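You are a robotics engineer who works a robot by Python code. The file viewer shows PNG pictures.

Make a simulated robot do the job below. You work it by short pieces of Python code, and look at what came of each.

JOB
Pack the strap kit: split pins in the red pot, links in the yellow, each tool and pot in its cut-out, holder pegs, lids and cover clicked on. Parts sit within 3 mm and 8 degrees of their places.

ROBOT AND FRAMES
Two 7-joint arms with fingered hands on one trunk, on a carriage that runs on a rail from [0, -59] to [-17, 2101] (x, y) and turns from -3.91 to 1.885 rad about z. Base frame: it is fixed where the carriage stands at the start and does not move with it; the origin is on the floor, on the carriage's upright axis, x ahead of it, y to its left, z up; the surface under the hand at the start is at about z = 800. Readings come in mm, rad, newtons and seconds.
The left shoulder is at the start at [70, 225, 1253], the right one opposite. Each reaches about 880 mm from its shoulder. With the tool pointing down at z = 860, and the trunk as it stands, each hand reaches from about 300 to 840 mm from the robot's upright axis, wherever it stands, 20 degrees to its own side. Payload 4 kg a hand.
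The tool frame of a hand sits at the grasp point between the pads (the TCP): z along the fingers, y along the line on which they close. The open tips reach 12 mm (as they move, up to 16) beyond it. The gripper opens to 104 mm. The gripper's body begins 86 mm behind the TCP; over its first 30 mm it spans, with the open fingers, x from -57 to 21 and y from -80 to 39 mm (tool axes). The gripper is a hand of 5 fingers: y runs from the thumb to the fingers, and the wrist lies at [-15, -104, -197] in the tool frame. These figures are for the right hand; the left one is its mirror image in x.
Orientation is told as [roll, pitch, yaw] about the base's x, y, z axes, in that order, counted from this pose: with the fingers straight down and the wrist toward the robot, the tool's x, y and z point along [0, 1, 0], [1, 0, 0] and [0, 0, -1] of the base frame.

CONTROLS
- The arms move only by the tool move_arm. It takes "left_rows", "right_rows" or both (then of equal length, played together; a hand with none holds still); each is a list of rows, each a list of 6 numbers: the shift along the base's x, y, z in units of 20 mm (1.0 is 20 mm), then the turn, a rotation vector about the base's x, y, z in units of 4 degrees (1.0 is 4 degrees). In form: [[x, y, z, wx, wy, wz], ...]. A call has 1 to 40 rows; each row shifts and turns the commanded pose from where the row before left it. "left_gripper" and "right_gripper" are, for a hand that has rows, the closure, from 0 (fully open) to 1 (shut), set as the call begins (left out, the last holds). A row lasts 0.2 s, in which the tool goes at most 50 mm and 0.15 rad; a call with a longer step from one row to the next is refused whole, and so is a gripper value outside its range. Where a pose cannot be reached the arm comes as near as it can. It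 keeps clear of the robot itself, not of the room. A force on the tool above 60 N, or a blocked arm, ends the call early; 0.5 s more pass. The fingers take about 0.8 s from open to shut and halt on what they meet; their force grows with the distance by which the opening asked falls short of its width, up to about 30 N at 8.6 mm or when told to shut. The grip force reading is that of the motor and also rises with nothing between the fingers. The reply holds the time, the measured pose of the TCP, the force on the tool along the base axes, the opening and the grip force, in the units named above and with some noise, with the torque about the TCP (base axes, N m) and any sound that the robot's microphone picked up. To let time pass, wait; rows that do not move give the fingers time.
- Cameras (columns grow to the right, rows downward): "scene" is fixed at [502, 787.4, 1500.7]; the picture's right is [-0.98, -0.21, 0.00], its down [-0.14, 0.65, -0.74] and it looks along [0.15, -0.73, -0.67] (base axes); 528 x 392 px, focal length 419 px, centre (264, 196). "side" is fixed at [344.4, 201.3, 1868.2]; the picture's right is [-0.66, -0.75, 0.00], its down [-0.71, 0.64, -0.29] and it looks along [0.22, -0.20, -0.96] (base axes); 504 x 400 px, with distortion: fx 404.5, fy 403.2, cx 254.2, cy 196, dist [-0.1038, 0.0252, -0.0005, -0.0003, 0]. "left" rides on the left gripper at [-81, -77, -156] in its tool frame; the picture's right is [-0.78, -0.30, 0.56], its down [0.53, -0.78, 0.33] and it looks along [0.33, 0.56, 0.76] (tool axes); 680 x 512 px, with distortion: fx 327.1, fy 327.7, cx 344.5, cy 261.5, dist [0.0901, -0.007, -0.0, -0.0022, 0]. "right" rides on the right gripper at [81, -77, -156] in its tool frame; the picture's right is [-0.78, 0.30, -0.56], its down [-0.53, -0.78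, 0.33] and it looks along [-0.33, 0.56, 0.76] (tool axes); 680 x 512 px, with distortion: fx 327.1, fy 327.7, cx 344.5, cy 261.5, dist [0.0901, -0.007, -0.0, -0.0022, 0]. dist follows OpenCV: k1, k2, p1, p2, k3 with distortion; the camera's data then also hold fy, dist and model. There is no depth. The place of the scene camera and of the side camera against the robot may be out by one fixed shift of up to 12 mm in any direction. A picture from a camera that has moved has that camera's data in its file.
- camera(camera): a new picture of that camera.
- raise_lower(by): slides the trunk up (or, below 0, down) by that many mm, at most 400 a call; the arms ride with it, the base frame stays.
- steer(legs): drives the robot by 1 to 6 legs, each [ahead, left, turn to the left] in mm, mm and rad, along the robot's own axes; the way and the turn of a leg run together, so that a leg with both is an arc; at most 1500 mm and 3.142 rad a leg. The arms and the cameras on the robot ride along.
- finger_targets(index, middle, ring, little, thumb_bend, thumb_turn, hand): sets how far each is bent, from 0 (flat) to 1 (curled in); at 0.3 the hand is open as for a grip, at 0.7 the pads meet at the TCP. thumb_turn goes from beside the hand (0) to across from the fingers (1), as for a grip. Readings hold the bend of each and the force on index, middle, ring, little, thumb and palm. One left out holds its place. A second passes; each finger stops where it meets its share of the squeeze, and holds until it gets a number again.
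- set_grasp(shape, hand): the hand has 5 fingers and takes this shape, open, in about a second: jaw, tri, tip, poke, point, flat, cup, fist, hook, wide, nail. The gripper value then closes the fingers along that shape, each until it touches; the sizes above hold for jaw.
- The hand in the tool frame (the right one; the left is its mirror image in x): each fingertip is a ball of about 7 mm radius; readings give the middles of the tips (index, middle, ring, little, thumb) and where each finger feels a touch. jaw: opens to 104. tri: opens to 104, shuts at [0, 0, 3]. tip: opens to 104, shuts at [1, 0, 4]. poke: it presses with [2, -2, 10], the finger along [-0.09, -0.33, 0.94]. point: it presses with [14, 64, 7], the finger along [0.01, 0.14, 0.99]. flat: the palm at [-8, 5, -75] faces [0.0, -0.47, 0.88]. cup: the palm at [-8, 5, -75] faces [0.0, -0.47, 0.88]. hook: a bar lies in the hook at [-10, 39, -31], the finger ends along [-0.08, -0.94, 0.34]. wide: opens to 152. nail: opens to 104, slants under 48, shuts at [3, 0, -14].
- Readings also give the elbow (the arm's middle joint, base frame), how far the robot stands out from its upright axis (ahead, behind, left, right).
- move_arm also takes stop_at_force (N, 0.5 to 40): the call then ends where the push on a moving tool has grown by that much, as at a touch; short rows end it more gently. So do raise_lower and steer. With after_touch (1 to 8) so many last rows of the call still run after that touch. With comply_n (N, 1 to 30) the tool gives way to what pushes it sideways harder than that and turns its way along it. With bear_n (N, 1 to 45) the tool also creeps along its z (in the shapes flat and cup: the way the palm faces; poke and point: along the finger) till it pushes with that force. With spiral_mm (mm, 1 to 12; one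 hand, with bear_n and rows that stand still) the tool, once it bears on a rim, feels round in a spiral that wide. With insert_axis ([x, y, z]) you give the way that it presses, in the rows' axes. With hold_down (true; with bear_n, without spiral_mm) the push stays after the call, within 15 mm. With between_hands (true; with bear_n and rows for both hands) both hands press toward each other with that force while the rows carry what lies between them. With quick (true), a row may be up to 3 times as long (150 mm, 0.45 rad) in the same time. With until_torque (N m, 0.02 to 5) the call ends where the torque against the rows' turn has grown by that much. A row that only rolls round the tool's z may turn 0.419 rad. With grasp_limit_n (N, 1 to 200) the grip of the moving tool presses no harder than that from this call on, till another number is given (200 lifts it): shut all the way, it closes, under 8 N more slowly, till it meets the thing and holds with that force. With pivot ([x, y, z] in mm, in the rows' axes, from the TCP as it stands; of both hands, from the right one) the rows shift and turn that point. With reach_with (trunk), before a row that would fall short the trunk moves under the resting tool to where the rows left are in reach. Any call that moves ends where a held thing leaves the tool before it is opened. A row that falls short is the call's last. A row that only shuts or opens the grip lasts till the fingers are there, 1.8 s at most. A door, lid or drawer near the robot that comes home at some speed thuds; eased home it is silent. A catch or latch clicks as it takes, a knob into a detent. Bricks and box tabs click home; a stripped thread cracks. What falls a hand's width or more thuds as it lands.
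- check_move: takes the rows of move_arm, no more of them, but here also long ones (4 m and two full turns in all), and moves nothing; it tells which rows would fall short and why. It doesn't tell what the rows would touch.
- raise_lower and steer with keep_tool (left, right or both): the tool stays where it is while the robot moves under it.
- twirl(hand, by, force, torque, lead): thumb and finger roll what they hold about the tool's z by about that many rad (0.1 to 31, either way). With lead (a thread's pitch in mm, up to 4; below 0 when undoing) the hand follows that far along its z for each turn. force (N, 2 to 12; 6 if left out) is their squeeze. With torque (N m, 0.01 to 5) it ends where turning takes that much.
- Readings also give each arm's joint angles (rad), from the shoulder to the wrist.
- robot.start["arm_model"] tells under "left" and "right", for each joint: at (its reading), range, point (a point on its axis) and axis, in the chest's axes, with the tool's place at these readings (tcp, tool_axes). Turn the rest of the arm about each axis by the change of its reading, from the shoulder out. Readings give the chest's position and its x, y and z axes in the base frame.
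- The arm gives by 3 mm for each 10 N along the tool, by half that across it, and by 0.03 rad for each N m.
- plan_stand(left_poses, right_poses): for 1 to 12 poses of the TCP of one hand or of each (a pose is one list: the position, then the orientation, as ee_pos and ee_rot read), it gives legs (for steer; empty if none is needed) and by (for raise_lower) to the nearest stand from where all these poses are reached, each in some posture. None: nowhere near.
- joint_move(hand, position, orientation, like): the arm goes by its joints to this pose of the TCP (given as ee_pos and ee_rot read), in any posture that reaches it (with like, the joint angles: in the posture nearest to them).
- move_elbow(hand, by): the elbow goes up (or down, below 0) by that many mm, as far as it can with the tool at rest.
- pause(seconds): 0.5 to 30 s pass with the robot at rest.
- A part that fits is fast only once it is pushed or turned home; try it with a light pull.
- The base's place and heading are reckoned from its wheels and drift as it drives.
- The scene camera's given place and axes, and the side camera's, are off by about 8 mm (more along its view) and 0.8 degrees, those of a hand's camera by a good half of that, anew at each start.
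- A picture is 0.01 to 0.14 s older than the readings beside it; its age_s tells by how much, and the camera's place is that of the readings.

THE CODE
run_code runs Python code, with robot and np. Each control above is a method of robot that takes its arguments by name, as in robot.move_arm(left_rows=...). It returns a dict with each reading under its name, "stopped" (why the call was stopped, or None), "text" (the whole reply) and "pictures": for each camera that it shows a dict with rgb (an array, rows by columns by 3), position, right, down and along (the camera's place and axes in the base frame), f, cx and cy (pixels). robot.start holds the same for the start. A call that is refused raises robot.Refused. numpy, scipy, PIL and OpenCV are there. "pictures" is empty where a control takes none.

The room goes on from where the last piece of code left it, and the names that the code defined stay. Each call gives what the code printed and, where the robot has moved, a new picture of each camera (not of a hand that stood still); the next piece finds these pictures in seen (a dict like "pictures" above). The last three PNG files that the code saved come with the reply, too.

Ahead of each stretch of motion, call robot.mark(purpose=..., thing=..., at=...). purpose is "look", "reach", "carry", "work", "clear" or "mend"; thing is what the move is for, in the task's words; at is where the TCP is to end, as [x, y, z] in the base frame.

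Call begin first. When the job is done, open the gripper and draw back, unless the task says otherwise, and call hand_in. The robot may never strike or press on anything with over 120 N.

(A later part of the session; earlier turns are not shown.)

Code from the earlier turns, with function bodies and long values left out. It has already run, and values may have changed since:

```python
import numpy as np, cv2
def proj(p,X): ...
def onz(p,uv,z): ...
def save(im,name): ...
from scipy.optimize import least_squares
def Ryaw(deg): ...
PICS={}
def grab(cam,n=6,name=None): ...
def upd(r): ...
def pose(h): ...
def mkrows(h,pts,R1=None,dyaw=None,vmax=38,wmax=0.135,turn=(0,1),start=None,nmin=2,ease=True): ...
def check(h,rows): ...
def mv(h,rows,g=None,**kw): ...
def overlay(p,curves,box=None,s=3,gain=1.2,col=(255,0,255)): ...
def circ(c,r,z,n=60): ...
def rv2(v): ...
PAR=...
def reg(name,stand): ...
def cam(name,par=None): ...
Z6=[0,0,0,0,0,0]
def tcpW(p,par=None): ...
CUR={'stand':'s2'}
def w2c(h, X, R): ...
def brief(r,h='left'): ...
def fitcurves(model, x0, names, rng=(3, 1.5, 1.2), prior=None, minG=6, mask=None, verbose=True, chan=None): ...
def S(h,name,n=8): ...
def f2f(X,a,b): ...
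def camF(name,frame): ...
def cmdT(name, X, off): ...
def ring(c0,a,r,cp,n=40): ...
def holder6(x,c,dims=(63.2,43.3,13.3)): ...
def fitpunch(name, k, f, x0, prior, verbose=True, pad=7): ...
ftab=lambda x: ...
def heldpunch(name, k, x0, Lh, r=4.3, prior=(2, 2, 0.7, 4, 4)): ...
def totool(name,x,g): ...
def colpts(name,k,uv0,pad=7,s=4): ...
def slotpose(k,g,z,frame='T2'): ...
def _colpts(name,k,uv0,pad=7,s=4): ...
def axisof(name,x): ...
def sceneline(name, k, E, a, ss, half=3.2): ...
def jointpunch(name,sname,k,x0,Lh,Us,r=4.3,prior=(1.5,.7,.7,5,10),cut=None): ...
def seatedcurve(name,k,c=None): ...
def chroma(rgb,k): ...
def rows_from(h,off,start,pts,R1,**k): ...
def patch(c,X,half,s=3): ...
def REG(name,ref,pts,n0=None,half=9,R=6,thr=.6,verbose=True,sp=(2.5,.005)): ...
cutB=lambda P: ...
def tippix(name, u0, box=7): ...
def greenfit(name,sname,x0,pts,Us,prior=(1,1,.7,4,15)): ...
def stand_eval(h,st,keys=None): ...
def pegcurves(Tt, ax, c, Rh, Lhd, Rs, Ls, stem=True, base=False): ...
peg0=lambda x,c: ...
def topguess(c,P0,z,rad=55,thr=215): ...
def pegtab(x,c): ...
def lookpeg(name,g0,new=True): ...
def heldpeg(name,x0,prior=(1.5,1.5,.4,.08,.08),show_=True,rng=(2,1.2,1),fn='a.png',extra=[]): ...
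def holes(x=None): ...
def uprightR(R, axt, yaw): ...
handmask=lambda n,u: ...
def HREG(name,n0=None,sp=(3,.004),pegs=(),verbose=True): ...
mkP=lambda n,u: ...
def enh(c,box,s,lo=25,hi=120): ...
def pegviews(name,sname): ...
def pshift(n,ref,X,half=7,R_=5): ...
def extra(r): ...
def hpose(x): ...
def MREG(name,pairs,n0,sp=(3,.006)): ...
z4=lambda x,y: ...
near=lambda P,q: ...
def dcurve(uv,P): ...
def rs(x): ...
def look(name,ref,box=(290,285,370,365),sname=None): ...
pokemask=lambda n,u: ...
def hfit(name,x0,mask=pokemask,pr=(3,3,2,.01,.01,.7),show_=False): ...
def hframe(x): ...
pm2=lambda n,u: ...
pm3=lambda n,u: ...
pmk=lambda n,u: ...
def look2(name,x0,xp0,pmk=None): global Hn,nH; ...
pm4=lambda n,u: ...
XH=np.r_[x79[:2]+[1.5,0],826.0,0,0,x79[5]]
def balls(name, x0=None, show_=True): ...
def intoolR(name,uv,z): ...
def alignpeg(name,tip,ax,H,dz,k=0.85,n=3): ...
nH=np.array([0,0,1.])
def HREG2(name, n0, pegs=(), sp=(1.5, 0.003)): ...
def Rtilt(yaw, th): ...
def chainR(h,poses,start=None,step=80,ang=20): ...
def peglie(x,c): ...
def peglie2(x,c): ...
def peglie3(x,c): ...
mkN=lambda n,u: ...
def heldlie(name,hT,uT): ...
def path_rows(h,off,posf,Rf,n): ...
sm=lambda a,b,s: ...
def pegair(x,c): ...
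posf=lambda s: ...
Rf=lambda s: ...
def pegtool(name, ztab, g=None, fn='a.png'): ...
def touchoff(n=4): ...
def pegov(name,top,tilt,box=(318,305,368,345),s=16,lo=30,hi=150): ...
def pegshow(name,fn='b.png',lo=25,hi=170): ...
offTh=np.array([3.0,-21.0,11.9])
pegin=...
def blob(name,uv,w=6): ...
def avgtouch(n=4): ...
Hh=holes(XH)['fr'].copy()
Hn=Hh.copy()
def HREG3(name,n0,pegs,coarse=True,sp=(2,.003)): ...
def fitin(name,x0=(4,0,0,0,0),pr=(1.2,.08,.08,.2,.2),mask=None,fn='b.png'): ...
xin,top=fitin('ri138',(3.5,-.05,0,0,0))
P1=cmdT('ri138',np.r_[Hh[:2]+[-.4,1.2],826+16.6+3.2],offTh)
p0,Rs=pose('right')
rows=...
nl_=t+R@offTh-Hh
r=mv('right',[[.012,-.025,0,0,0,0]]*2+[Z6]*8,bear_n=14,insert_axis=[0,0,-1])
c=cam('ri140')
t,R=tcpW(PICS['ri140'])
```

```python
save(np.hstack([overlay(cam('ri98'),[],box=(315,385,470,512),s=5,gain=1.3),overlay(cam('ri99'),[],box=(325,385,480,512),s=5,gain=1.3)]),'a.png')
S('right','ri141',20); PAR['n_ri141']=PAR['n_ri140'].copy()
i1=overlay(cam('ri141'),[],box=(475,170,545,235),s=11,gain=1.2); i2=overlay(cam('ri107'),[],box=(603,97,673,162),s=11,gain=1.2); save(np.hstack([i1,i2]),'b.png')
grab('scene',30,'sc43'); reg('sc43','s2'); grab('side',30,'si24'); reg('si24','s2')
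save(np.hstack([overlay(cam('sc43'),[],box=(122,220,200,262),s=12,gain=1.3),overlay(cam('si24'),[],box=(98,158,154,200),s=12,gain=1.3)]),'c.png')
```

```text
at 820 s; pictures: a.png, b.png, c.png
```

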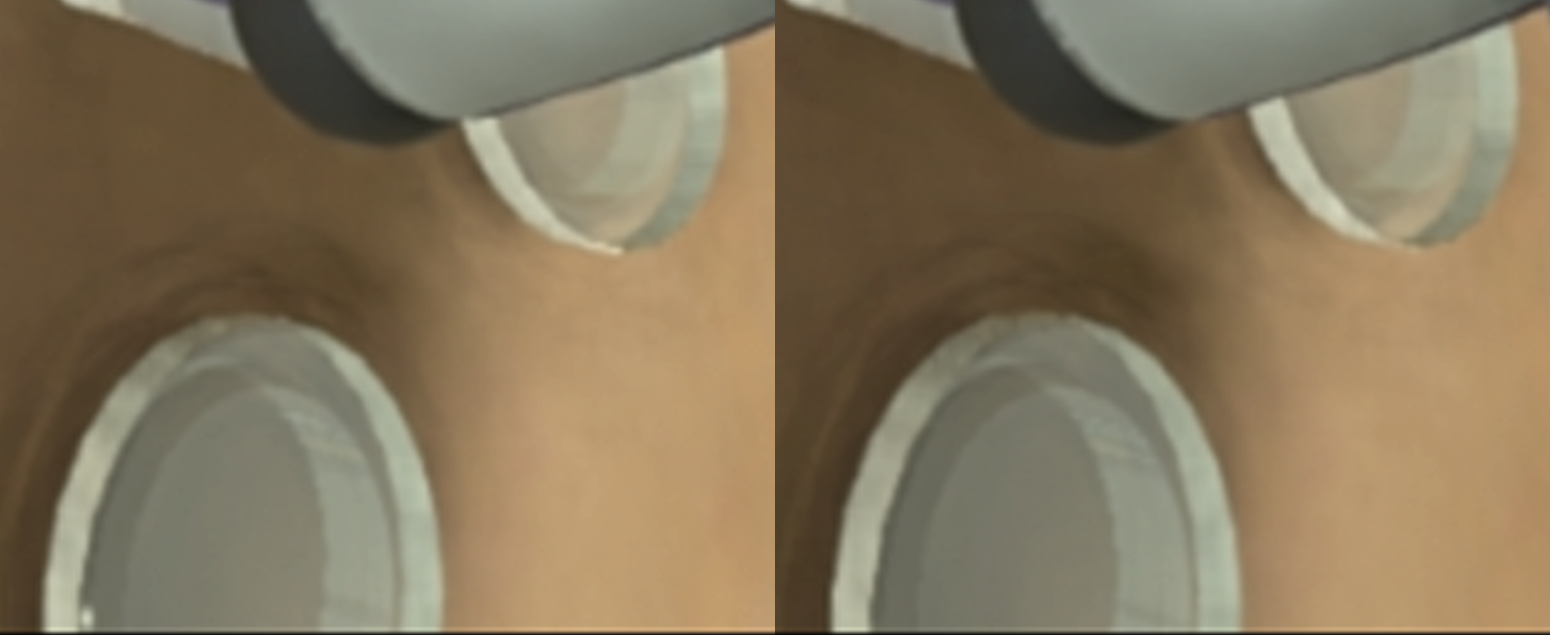

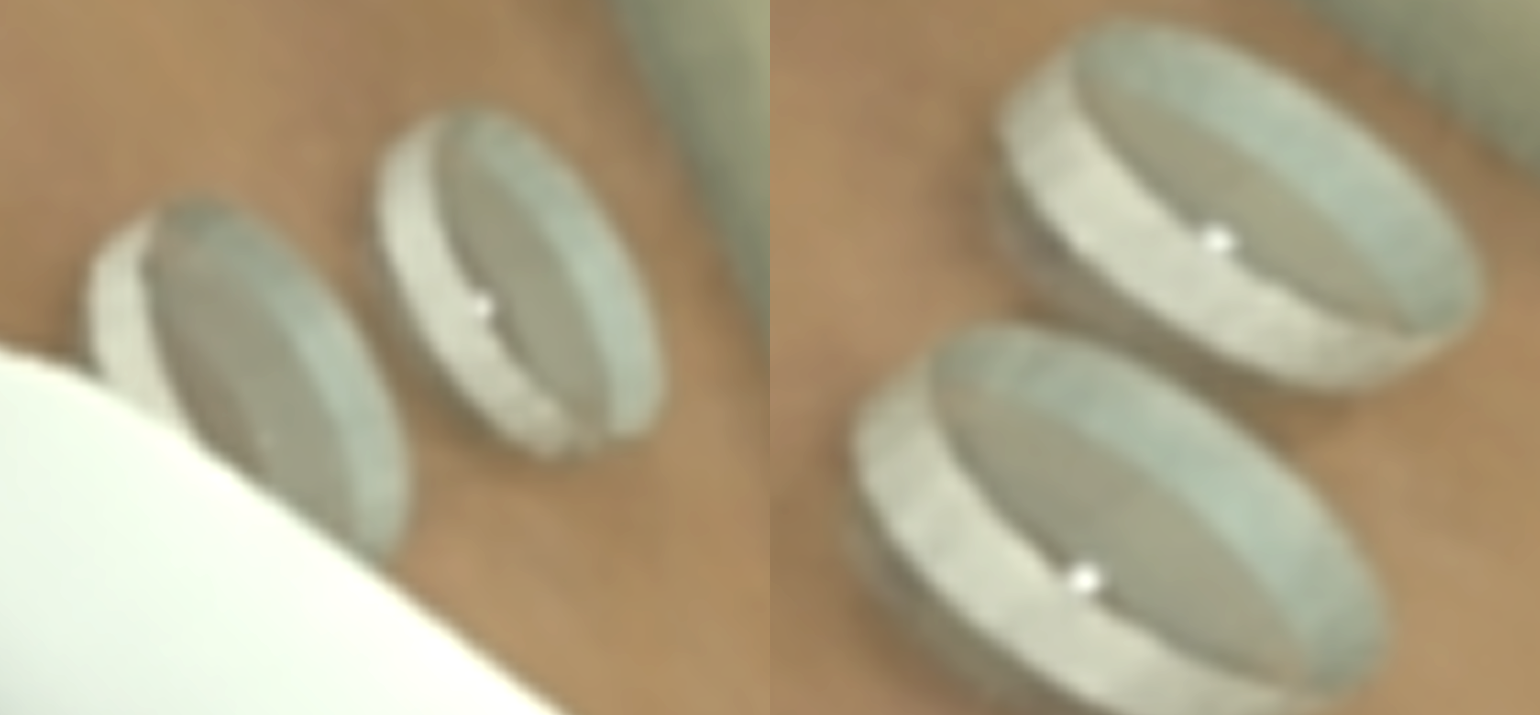

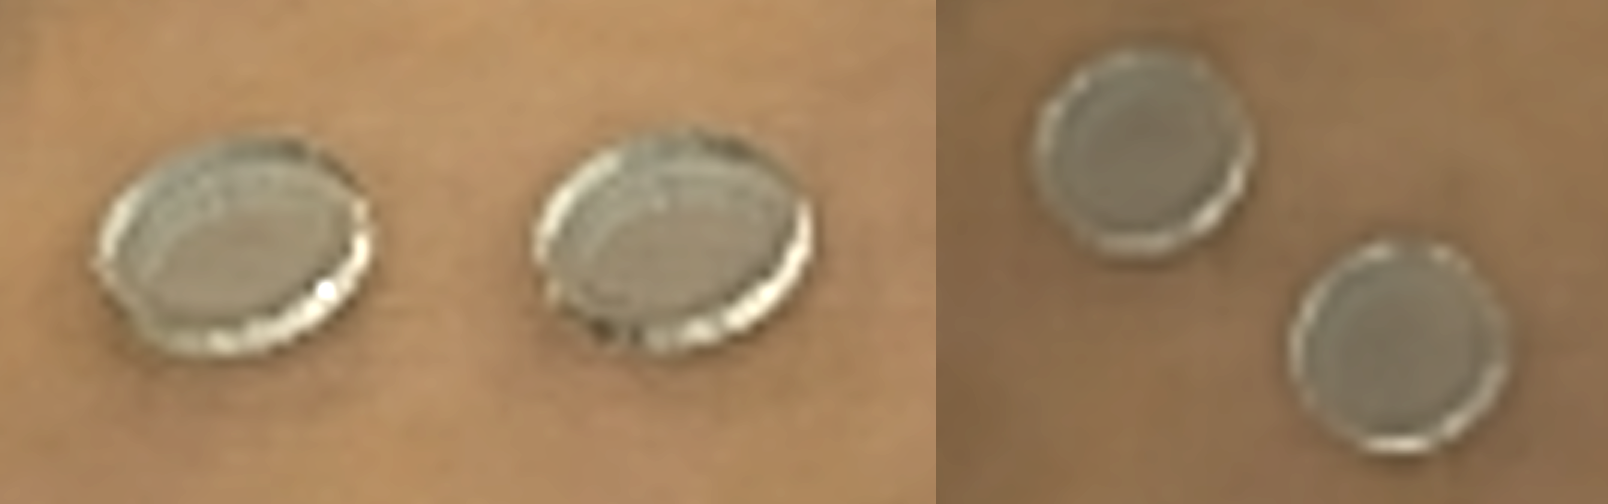

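```python
UP=np.array([0,0,1.])
def lidcurves(cx,R1,R2,z1,z2,z0,c,ax=UP,full=True):
    cp=c['position']; C0=np.r_[cx[:2],0.]
    top,th=ring(C0+[0,0,z1],ax,R1,cp,72); bot,_=ring(C0+[0,0,z2],ax,R1,cp,72); pb,_=ring(C0+[0,0,z0],ax,R2,cp,72); pt,_=ring(C0+[0,0,z2],ax,R2,cp,72)
    return [(top,0),(bot,0),(pb,0),(pt,0)]
L1=np.array([826.,212]); L2=np.array([900.,228])
ims=[]
for n,bx,s in (('ri99',(325,385,480,512),5),('ri107',(600,92,680,172),8)):
    c=camF(n,'s2'); cv=[m[0] for L_ in (L1,L2) for m in lidcurves(L_,23.5,19.8,817,809,802.5,c)]; ims.append(overlay(c,cv,box=bx,s=s,gain=1.3)[:635])
save(np.hstack(ims),'a.png')
ims=[]
for n,bx in (('sc43',(122,220,200,262)),('si24',(98,158,154,200))):
    c=cam(n); cv=[m[0] for L_ in (L1,L2) for m in lidcurves(L_,23.5,19.8,817,809,802.5,c)]; ims.append(overlay(c,cv,box=bx,s=12,gain=1.3))
save(np.hstack(ims),'b.png')
```

```text
at 820 s; pictures: a.png, b.png
```

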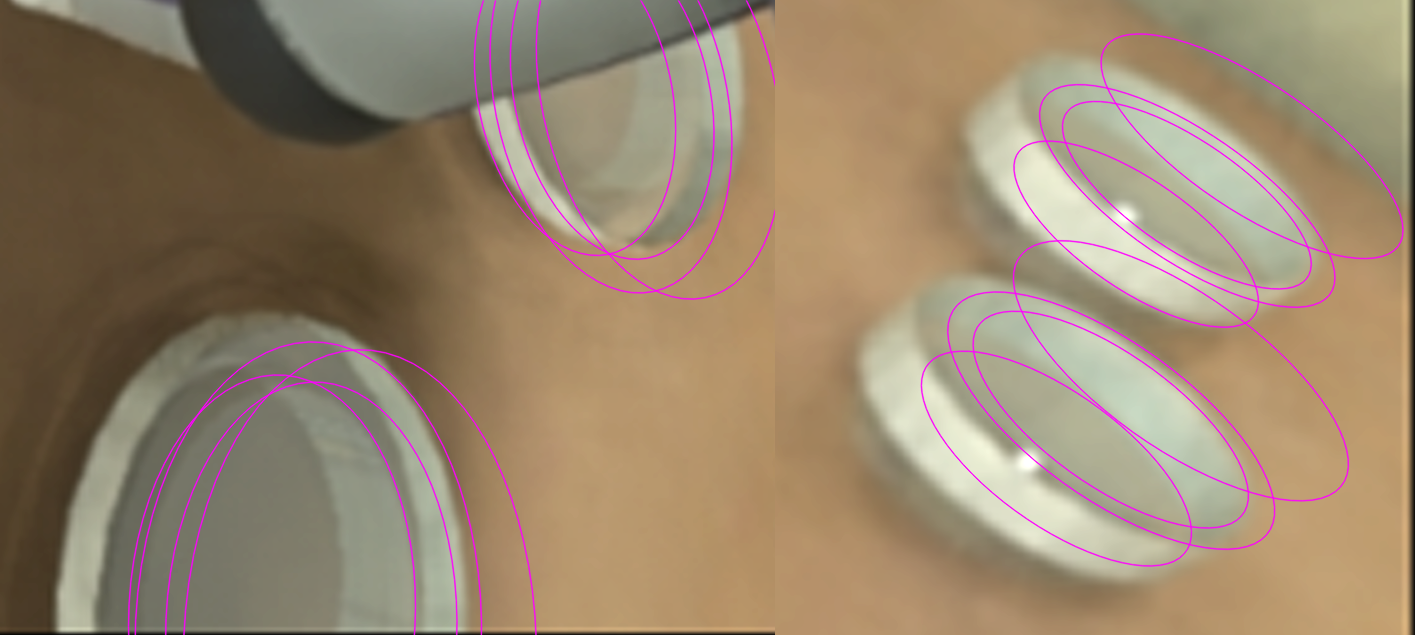

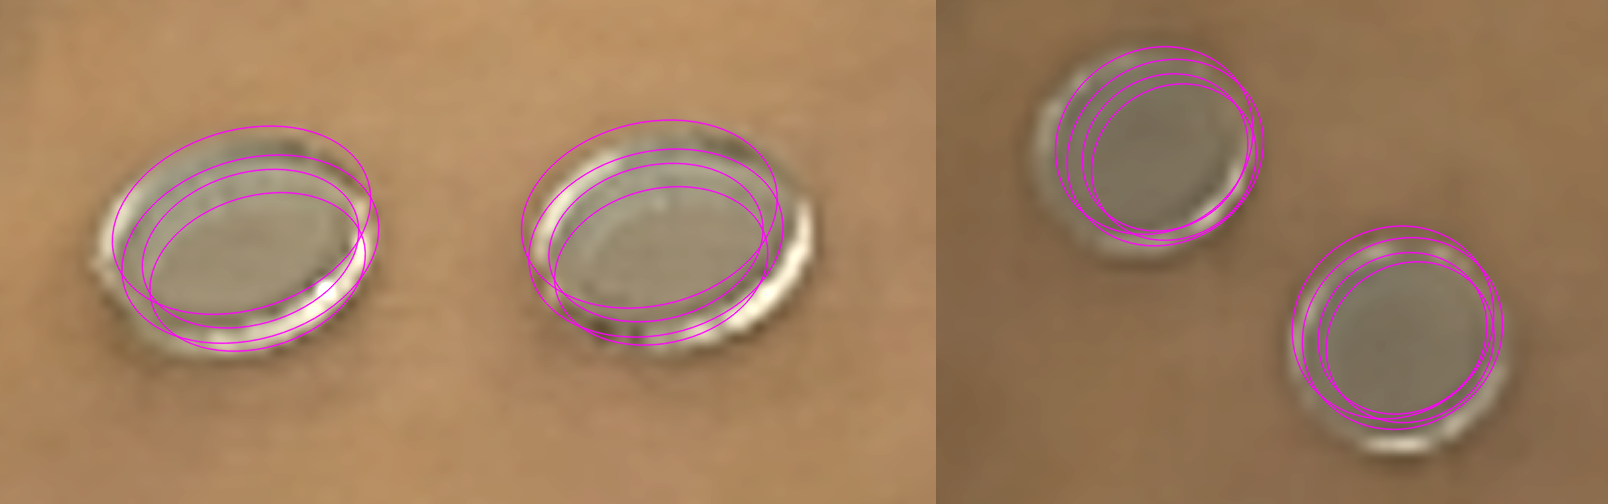

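```python
c=cam('ri99'); cv=lambda u,v: np.array([325+u/5,385+v/5])
def fitring(c,pts,z):
    P_=np.array([onz(c,np.array(q_),z) for q_ in pts])[:,:2]; s=least_squares(lambda x:np.linalg.norm(P_-x[:2],axis=1)-x[2],np.r_[P_.mean(0),20]); return s.x.round(1),s.fun.round(1)
topp=[cv(95,610),cv(112,500),cv(160,395),cv(290,315),cv(370,360),cv(435,460),cv(465,600)]
botp=[cv(57,610),cv(75,480),cv(130,385),cv(200,325),cv(395,470),cv(422,600)]
for z in (812,815,818): print(z,fitring(c,topp,z))
for z in (806,809,812): print(z,fitring(c,botp,z))
plb=[cv(342,580),cv(330,480),cv(305,420),cv(265,385),cv(225,365),cv(170,385)]
print(fitring(c,plb,802.5))
cc=dict(c); cc['rgb']=(np.clip((c['rgb'].astype(np.float32)-55)/100,0,1)*255).astype(np.uint8); save(overlay(cc,[np.array([q_]) for q_ in topp+botp+plb],box=(330,440,425,512),s=12,gain=1.0),'a.png')
```

```text
812 (array([821.4, 216.6,  24.3]), array([-0.2,  0. ,  0.1,  0.4, -0.4, -0.2,  0.3]))
815 (array([819.7, 218.5,  23.8]), array([-0.2,  0. ,  0.1,  0.4, -0.4, -0.2,  0.3]))
818 (array([818. , 220.4,  23.4]), array([-0.2,  0. ,  0.1,  0.4, -0.4, -0.2,  0.3]))
806 (array([820.7, 216.8,  24.2]), array([-0.4,  0.4, -0.1,  0.2, -0.6,  0.5]))
809 (array([819. , 218.6,  23.7]), array([-0.4,  0.4, -0.1,  0.2, -0.6,  0.5]))
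812 (array([817.4, 220.4,  23.3]), array([-0.4,  0.4, -0.1,  0.2, -0.6,  0.5]))
(array([820.7, 219. ,  17.3]), array([ 0. , -0.1,  0.2, -0.3,  0.3, -0.1]))
at 820 s; pictures: a.png
```

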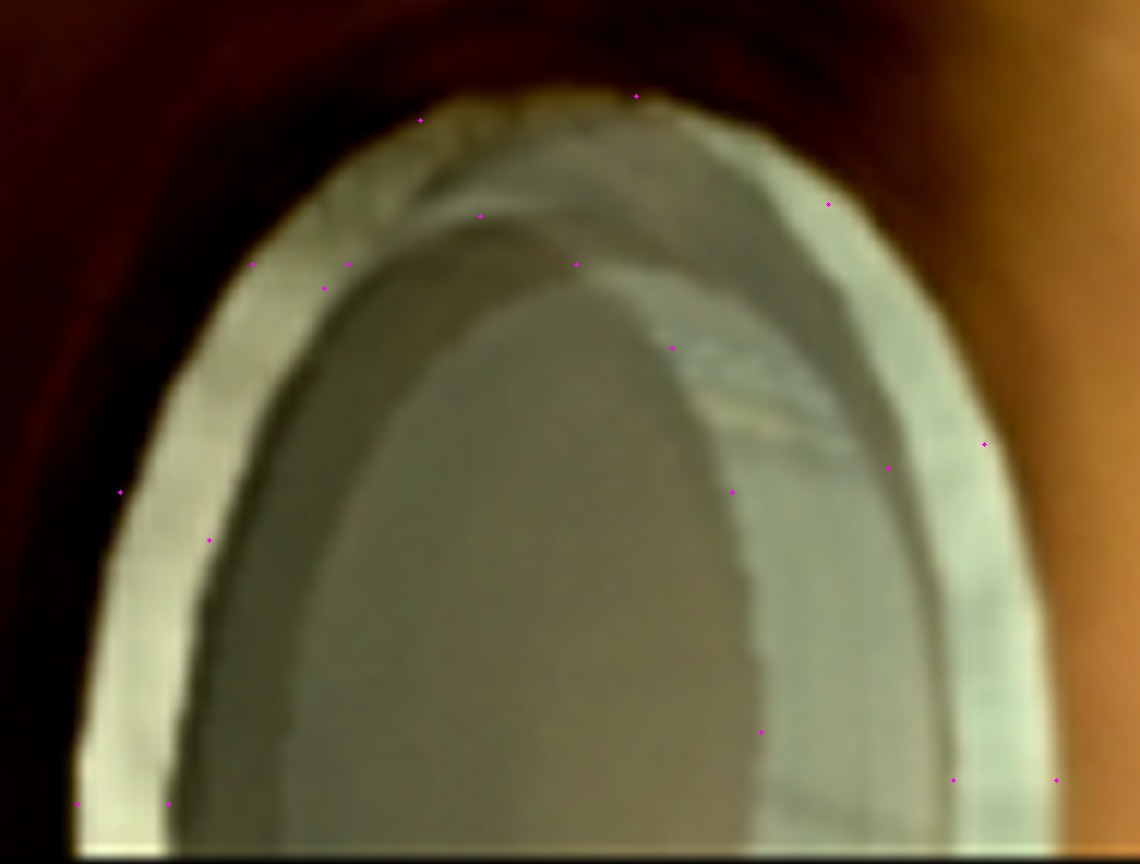

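```python
cv2_=lambda u,v: np.array([330+u/12,440+v/12])
plt_=[cv2_(287,800),cv2_(305,600),cv2_(400,400),cv2_(520,295),cv2_(620,268),cv2_(760,330),cv2_(870,480),cv2_(928,780)]
plb=[cv2_(765,700),cv2_(732,492),cv2_(672,348),cv2_(576,264),cv2_(480,218),cv2_(350,290)]
for z in (808,811,814): print(z,fitring(c,plt_,z))
print(fitring(c,plb,802.5))
def lidm(x,c):
    cp=c['position']; out=[]
    for R_,z in ((x[2],x[4]),(x[2],x[5]),(x[3],802.5),(x[3],x[6])): out.append((ring(np.r_[x[:2],z],UP,R_,cp,90)[0],0))
    th=np.linspace(-np.pi,np.pi,90); out[2]=(out[2][0],0,np.cos(th)<.3); return out
xL=fitcurves(lidm,np.array([820.3,217.6,24,18,813.7,807.5,810.5]),['ri99'],prior=[3,3,2,2,4,4,4],rng=(2,1.2,1),minG=3)
save(overlay(cc,[m[0] for m in lidm(xL,c)],box=(330,440,425,512),s=12,gain=1.0),'a.png')
```

```text
808 (array([823.3, 215.1,  18.1]), array([-0.3,  0.3,  0.1, -0.1, -0. , -0.2,  0.1,  0. ]))
811 (array([821.6, 216.9,  17.7]), array([-0.3,  0.3,  0.1, -0.1, -0. , -0.2,  0.1,  0. ]))
814 (array([819.9, 218.8,  17.4]), array([-0.3,  0.3,  0.1, -0.1, -0. , -0.1,  0.1,  0. ]))
(array([821.6, 218.9,  16.6]), array([ 0.2, -0.2,  0. , -0.2,  0.5, -0.3]))
fit [820.03, 218.47, 23.87, 17.66, 815.12, 808.61, 814.0] n 154 med 0.12
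at 820 s; pictures: a.png
```

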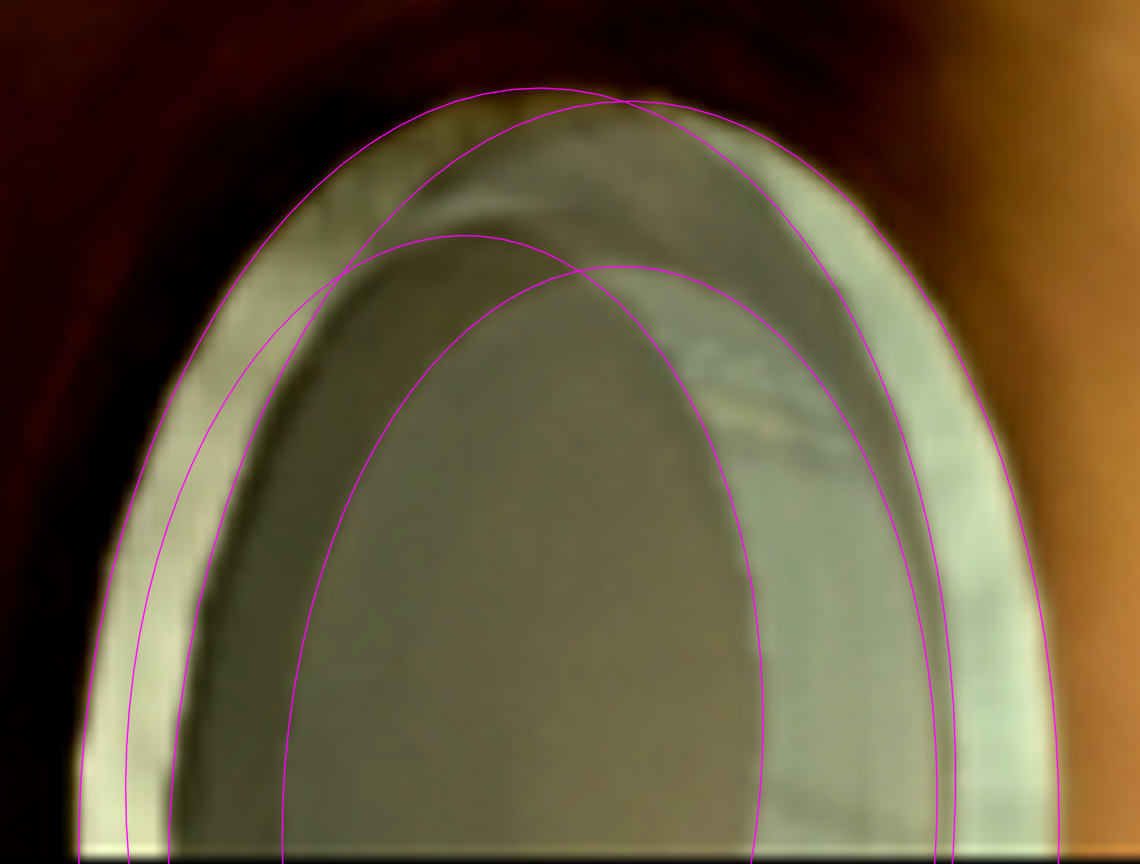

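```python
LID=(23.7,17.6,12.5,6.1,11.4)
def lid2(x,c):
    cp=c['position']; th=np.linspace(-np.pi,np.pi,60)
    return [(ring(np.r_[x[:2],802.5+LID[2]],UP,LID[0],cp,60)[0],0,np.cos(th)<.1),(ring(np.r_[x[:2],802.5+LID[3]],UP,LID[0],cp,60)[0],0,np.cos(th)>.1)]
LP={}
for k,g in (('L1',(821.,216)),('L2',(902.,232))):
    a=fitcurves(lid2,np.array(g),['si24'],prior=[4,4],rng=(2,1.2,1),minG=3); b=fitcurves(lid2,np.array(g),['sc43'],prior=[4,4],rng=(2,1.2,1),minG=3); LP[k]=(a+b)/2
print(LP); CUR['stand']='s2'
PY=np.array([495.4,-17.5,834.5]); PR=np.array([497.6,-83.6,834.5])
p,R=pose('right')
for Yk,Yp in ((30,30),(30,15),(40,25),(20,5)):
    out=[]
    P1,R1=w2c('right',np.r_[LP['L1'],816],Ryaw(Yk)); P2,R2=w2c('right',np.r_[LP['L2'],816],Ryaw(Yk))
    Q1,S1=w2c('right',f2f(PY,'T2','s2')+[0,0,8],Ryaw(Yp)); Q2,S2=w2c('right',f2f(PR,'T2','s2')+[0,0,8],Ryaw(Yp)); u=np.array([0,0,45.])
    rows,idx=chainR('right',[(p+u,R),(P1+u,R1),(P1,R1),(P1+u,R1),(Q2+u,S2),(Q2,S2),(Q2+u,S2),(P2+u,R2),(P2,R2),(P2+u,R2),(Q1+u,S1),(Q1,S1),(Q1+u,S1)])
    print(Yk,Yp,idx,check('right',rows).split('\n')[0][:220])
```

```text
fit [822.51, 214.62] n 60 med 0.4
fit [822.49, 213.64] n 58 med 0.28
fit [902.55, 232.47] n 60 med 0.35
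fit [901.79, 230.16] n 60 med 0.24
{'L1': array([822.49543684, 214.12933578]), 'L2': array([902.17119017, 231.3184324 ])}
30 30 [1, 6, 7, 8, 14, 15, 16, 23, 24, 25, 31, 32, 33] right hand would fall short: row 23, 24, 25, 26 (row 23: joint 1, 5 at its end (1 is at the shoulder); short by 46.0 mm and 0.0 rad; another posture of the arm reaches the last pose; with reach_with the robot looks for a
30 15 [1, 6, 7, 8, 14, 15, 16, 23, 24, 25, 31, 32, 33] every row is in reach
40 25 [1, 6, 7, 8, 14, 15, 16, 23, 24, 25, 31, 32, 33] every row is in reach
20 5 [1, 6, 7, 8, 14, 15, 16, 23, 24, 25, 31, 32, 33] every row is in reach
at 820 s; pictures: scene, side
```

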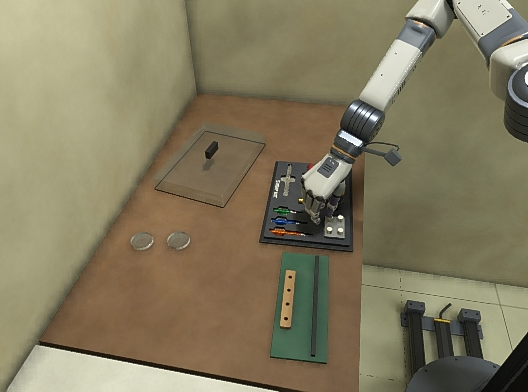

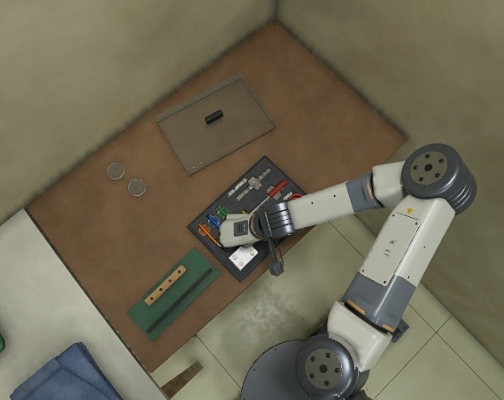

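```python
offL=np.array([0.3,-.4,3.6])
P1,R1=w2c('right',np.r_[LP['L1'],812.7+3.6+20],Ryaw(25)); P1=P1-R1@np.r_[offL[:2],0]
p,R=pose('right'); Pm=np.array([560.,122,890]); Rm=Ryaw(47)
rows=[[0,0,.22,0,0,0]]+mkrows('right',[p+[0,0,45],Pm],Rm,turn=(.3,1))
rows2=mkrows('right',[P1+[-30,-10,40],P1+[0,0,22],P1],R1,start=(Pm,Rm),turn=(.2,.9))
ck=check('right',rows+rows2+[[0,0,-1,0,0,0]]).split('\n')[0]; print(ck)
if ck.startswith('every'):
    robot.mark(purpose='reach',thing='lid',at=[float(v) for v in P1-[0,0,20]])
    r=mv('right',rows); r=upd(robot.set_grasp(shape='tri',hand='right')); brief(r,'right')
    CUR['stand']='T2'; S('right','ri142',12); HREG3('ri142',PAR['n_ri140'],('nl','nr','fl','fr')); c=cam('ri142'); u=proj(c,XH[:3]).ravel()
    save(overlay(c,[m[0] for m in holder6(XH,c)][:4]+[circ(h_,6,838) for h_ in holes(XH).values()],box=(u[0]-70,u[1]-70,u[0]+80,u[1]+80),s=6,gain=1.0),'b.png')
    CUR['stand']='s2'; rows2=mkrows('right',[P1+[-30,-10,40],P1+[0,0,22],P1],R1,turn=(.2,.9))
    r=mv('right',rows2,g=0.38,grasp_limit_n=15); brief(r,'right'); print(extra(r))
    S('right','ri143',12); c=cam('ri143'); save(overlay(c,[m[0] for m in lidm(np.r_[LP['L1'],23.7,17.6,815,808.6,814],c)],box=(260,250,410,410),s=6,gain=1.4),'a.png')
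```

```text
every row is in reach
822.6 stop None | pos [560.0, 122.0, 889.3] w 97.1 g 0.0 ff [0.0, 0.0, 0.0] dist 117.6 tips [8.2, 58.4, 2.7] [0.1, -58.9, 2.0] F [0.8, -0.4, -0.2] touch None {}
fit [1.3, -0.87, 0.84, 0.0, 0.0, 0.0] n 64 med 0.04
825.1 stop None | pos [823.0, 208.4, 833.1] w 63.6 g 0.1 ff [0.0, 0.1, 0.0] dist 79.6 tips [8.6, 38.6, 4.9] [0.2, -40.5, 3.2] F [0.2, -0.8, 0.2] touch None {}
[]
at 825 s; pictures: scene, right, side, b.png, a.png
```

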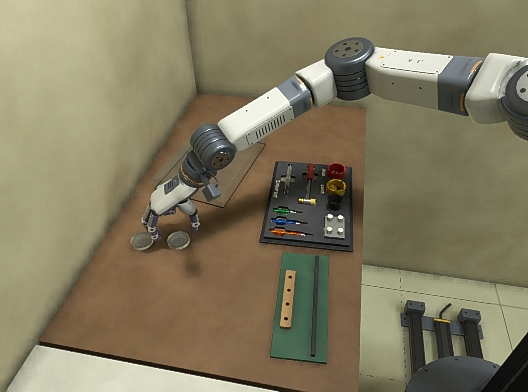

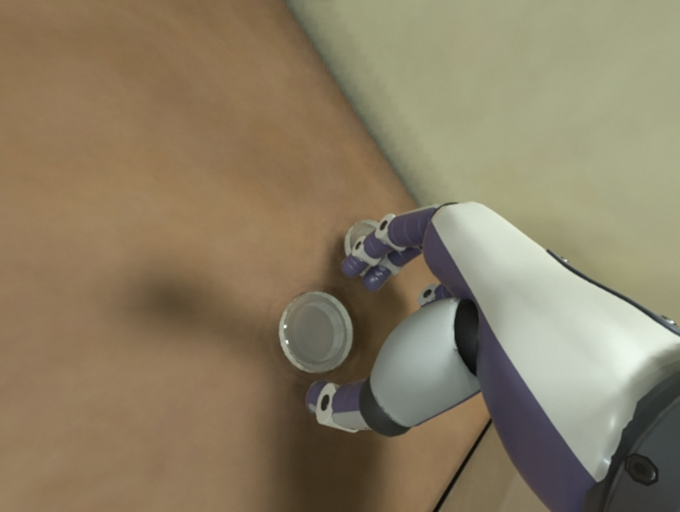

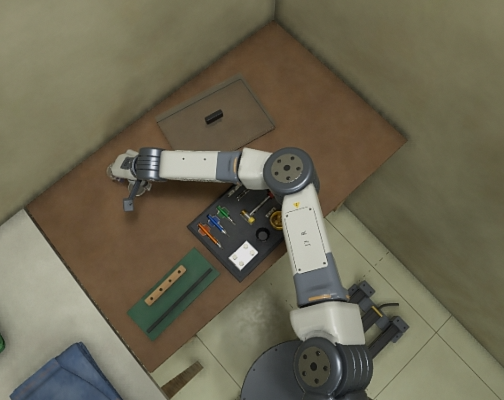

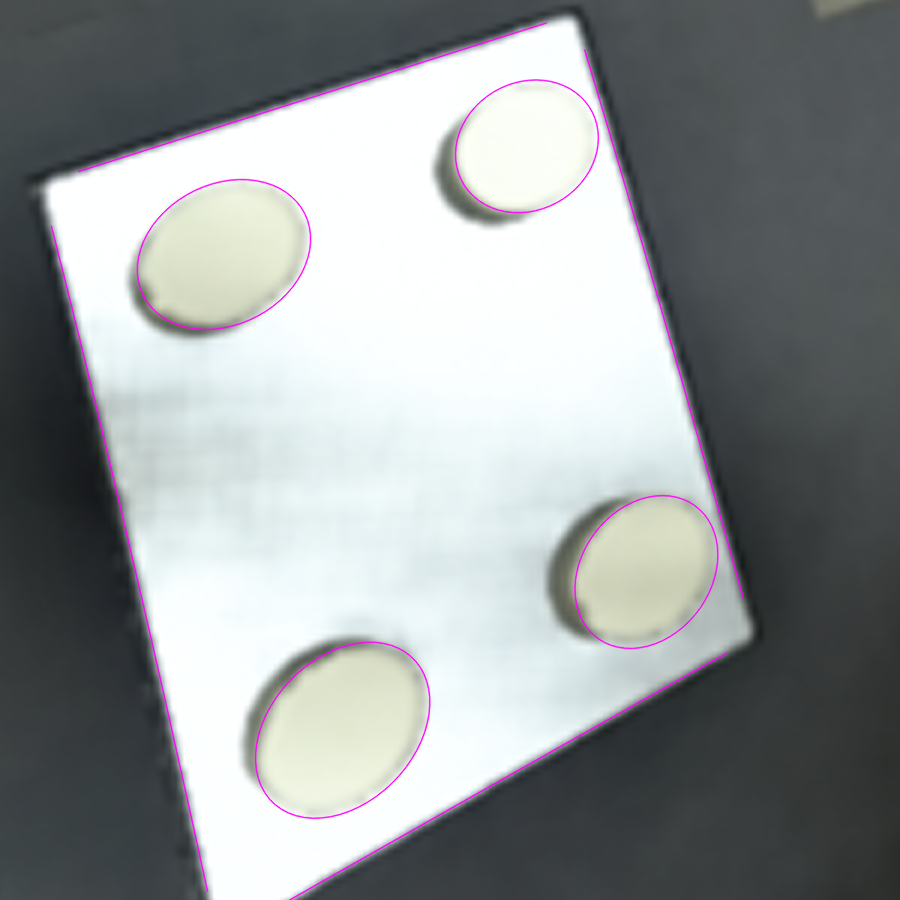

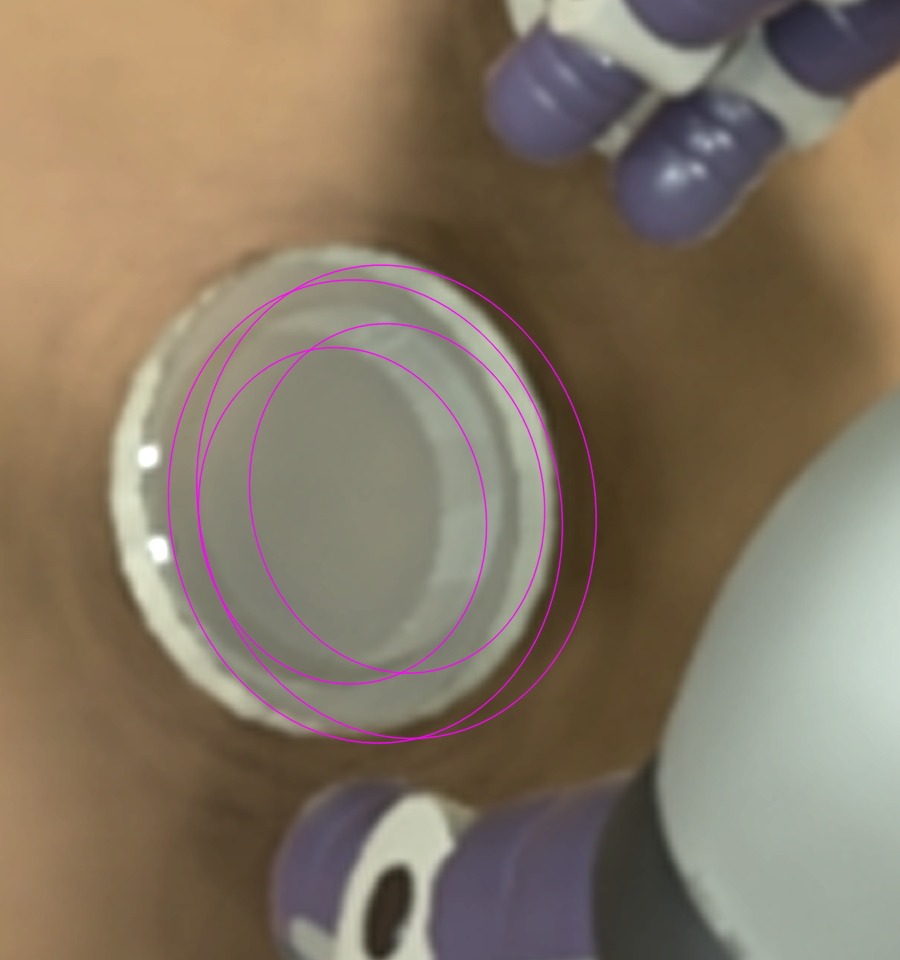

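```python
def lid3(x,c):
    cp=c['position']; th=np.linspace(-np.pi,np.pi,90); R_=x[2]; z=802.5+x[3]
    return [(ring(np.r_[x[:2],z+12.5],UP,R_,cp,90)[0],0),(ring(np.r_[x[:2],z+12.5-x[4]],UP,R_,cp,90)[0],0)]
g=onz(c,np.array([260+350/6,250+488/6]),815); print(g)
xL=fitcurves(lid3,np.r_[g[:2],24.3,0,6.4],['ri143'],prior=[3,3,2,.01,1.5],rng=(2,1.2,1),minG=4)
save(overlay(c,[m[0] for m in lid3(xL,c)],box=(270,280,365,385),s=9,gain=1.4),'a.png')
t,R=tcpW(PICS['ri143']); print('tcp',t.round(1),'lid in tool',((np.r_[xL[:2],812.5]-t)@R).round(1))
def lid4(x,c):
    cp=c['position']; th=np.linspace(-np.pi,np.pi,60)
    return [(ring(np.r_[x[:2],815],UP,x[2],cp,60)[0],0,np.cos(th)<.1),(ring(np.r_[x[:2],808.6],UP,x[2],cp,60)[0],0,np.cos(th)>.1)]
for n in ('si24','sc43'):
    for k in LP: fitcurves(lid4,np.r_[LP[k],24],[n],prior=[4,4,3],rng=(1.5,1.2,1),minG=3)
```

```text
[817.20286809 218.48078783 815.        ]
fit [818.93, 218.6, 23.95, 0.0, 6.54] n 175 med 0.11
tcp [823.  213.8 835.3] lid in tool [ 6.2 -1.5 22.8]
fit [822.46, 214.48, 24.88] n 60 med 0.06
fit [902.23, 231.82, 24.97] n 60 med 0.06
fit [821.9, 213.19, 24.44] n 58 med 0.08
fit [901.69, 230.03, 24.19] n 60 med 0.08
at 825 s; pictures: a.png
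```

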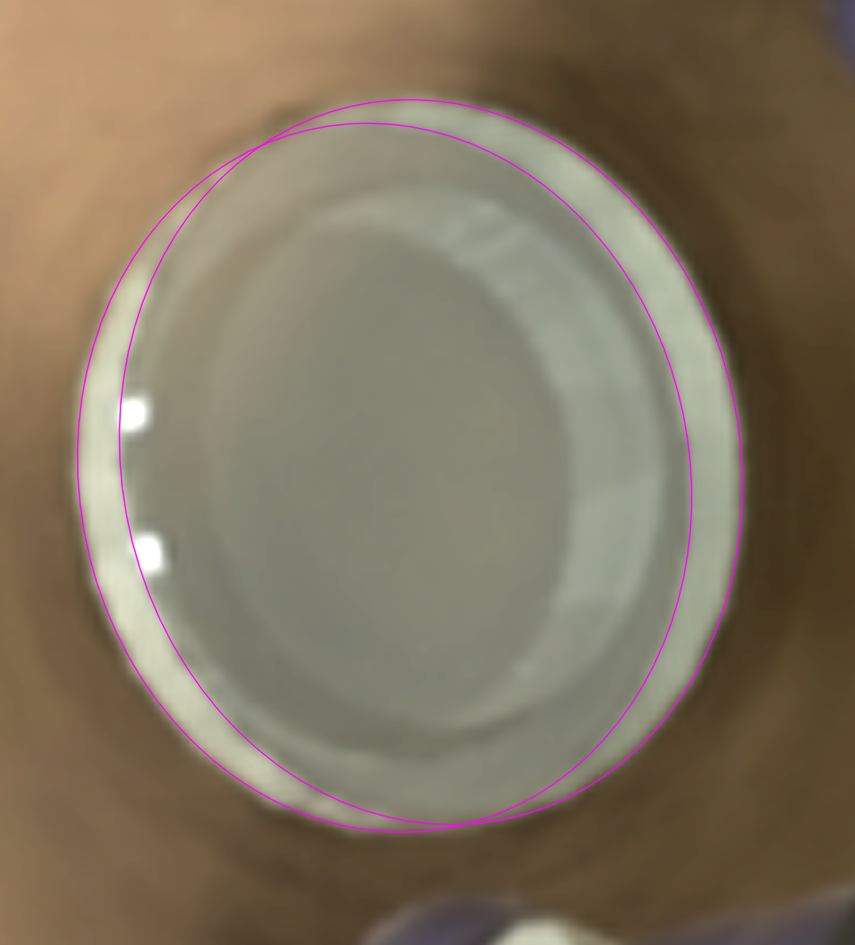

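```python
p,R=pose('right'); d=R@np.array([6.2+.6-.3,-1.5-.6+.4,0])
r=mv('right',[[d[0]/32,d[1]/32,-.22,0,0,0],[d[0]*.375/20,d[1]*.375/20,-.33,0,0,0],[0,0,-.15,0,0,0]])
r=mv('right',[[0,0,-.08,0,0,0]]*3,stop_at_force=2.2); brief(r,'right')
S('right','ri144',10); c=cam('ri144'); xL=fitcurves(lid3,xL,['ri144'],prior=[3,3,2,.01,1.5],rng=(3,1.2,1),minG=4,mask=lambda n,u:u[0]<378)
t,R=tcpW(PICS['ri144']); print('tcp',t.round(1),'lid in tool',((np.r_[xL[:2],812.5]-t)@R).round(1))
save(overlay(c,[m[0] for m in lid3(xL,c)],box=(280,250,410,410),s=6,gain=1.4),'a.png')
```

```text
827.0 stop None | pos [819.9, 212.8, 815.1] w 63.6 g 0.0 ff [0.0, 0.1, 0.1] dist 79.6 tips [8.6, 38.6, 4.9] [0.2, -40.5, 3.2] F [-0.7, 0.7, 0.8] touch None {}
fit [820.14, 217.78, 23.99, 0.0, 6.57] n 173 med 0.13
tcp [820.6 217.8 817.8] lid in tool [ 0.2 -0.4  5.3]
at 827 s; pictures: scene, right, side, a.png
```

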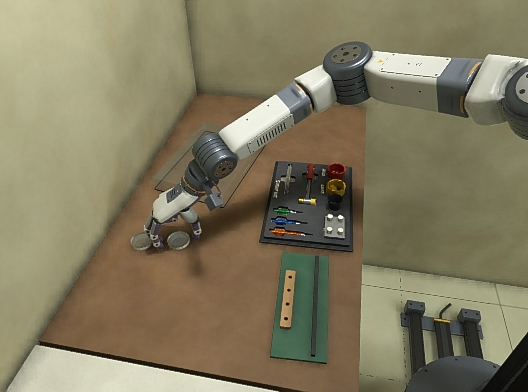

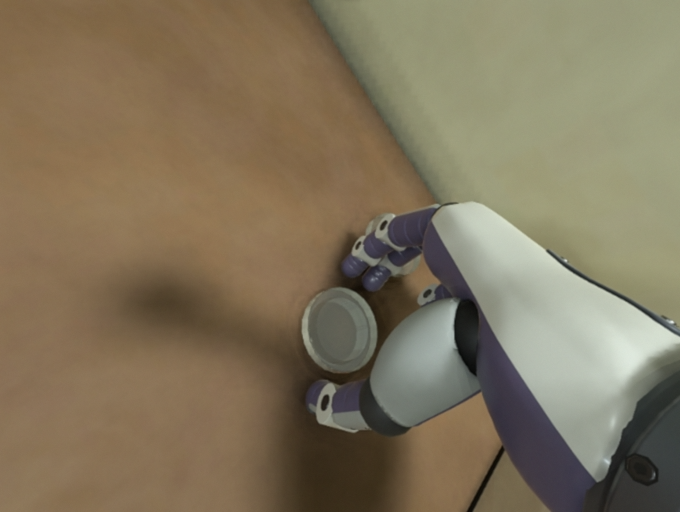

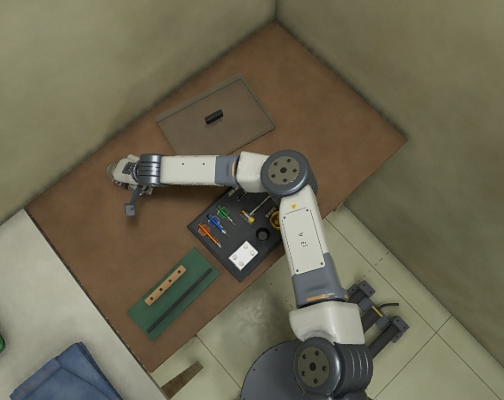

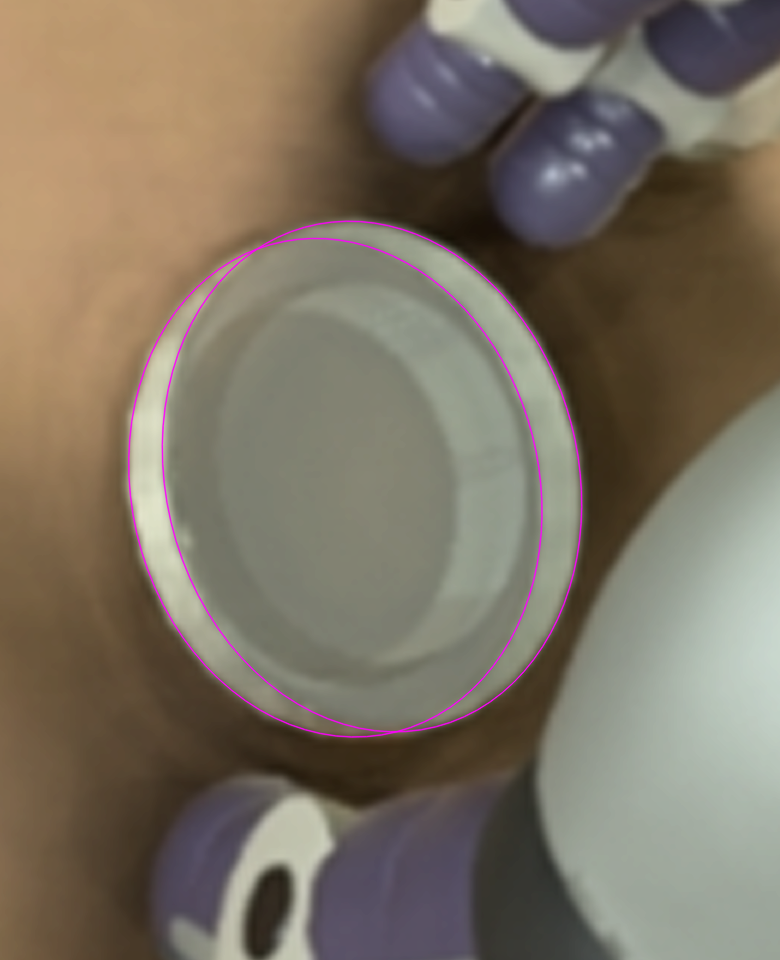

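```python
r=mv('right',[[0,0,-.06,0,0,0],Z6],stop_at_force=2.2); brief(r,'right')
r=mv('right',[Z6]*4,g=1.0,grasp_limit_n=10); brief(r,'right'); print(r['right_fingertips'][1],r['right_touch'])
S('right','ri145',10); c=cam('ri145'); mkL=lambda n,u: not((u[0]>335 and u[1]<312 and u[1]<290+(u[0]-335)*.9) or (u[0]>372) or (u[1]>360 and u[0]>308))
xL=fitcurves(lid3,xL,['ri145'],prior=[3,3,.05,3,.1],rng=(3,1.2,1),minG=4,mask=mkL)
t,R=tcpW(PICS['ri145']); print('tcp',t.round(1),'lid top in tool',((np.r_[xL[:2],815+xL[3]]-t)@R).round(1))
save(overlay(c,[m[0] for m in lid3(xL,c)],box=(280,250,410,410),s=6,gain=1.4),'a.png')
```

```text
827.7 stop None | pos [819.0, 212.5, 813.2] w 63.6 g 0.0 ff [0.1, 0.0, 0.1] dist 79.6 tips [8.6, 38.6, 4.9] [0.2, -40.5, 3.2] F [-0.4, -0.3, -0.7] touch None {}
829.9 stop None | pos [819.0, 212.2, 813.2] w 40.6 g 10.4 ff [5.3, 5.0, 10.0] dist 57.1 tips [7.8, 26.5, 4.1] [-0.4, -30.0, 2.6] F [-0.12, -0.08, 0.22] touch [[7.8, 22.2, 4.6], [-8.2, 22.2, 3.6], None, None, [0.7, -24.9, 3.8]] {}
[-9.9, 25.9, 4.1] [[7.8, 22.2, 4.6], [-8.2, 22.2, 3.6], None, None, [0.7, -24.9, 3.8]]
fit [820.85, 217.76, 23.99, -0.71, 6.62] n 77 med 0.12
tcp [820.3 217.8 815.5] lid top in tool [-0.3  0.4  1.3]
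at 830 s; pictures: scene, right, side, a.png
```

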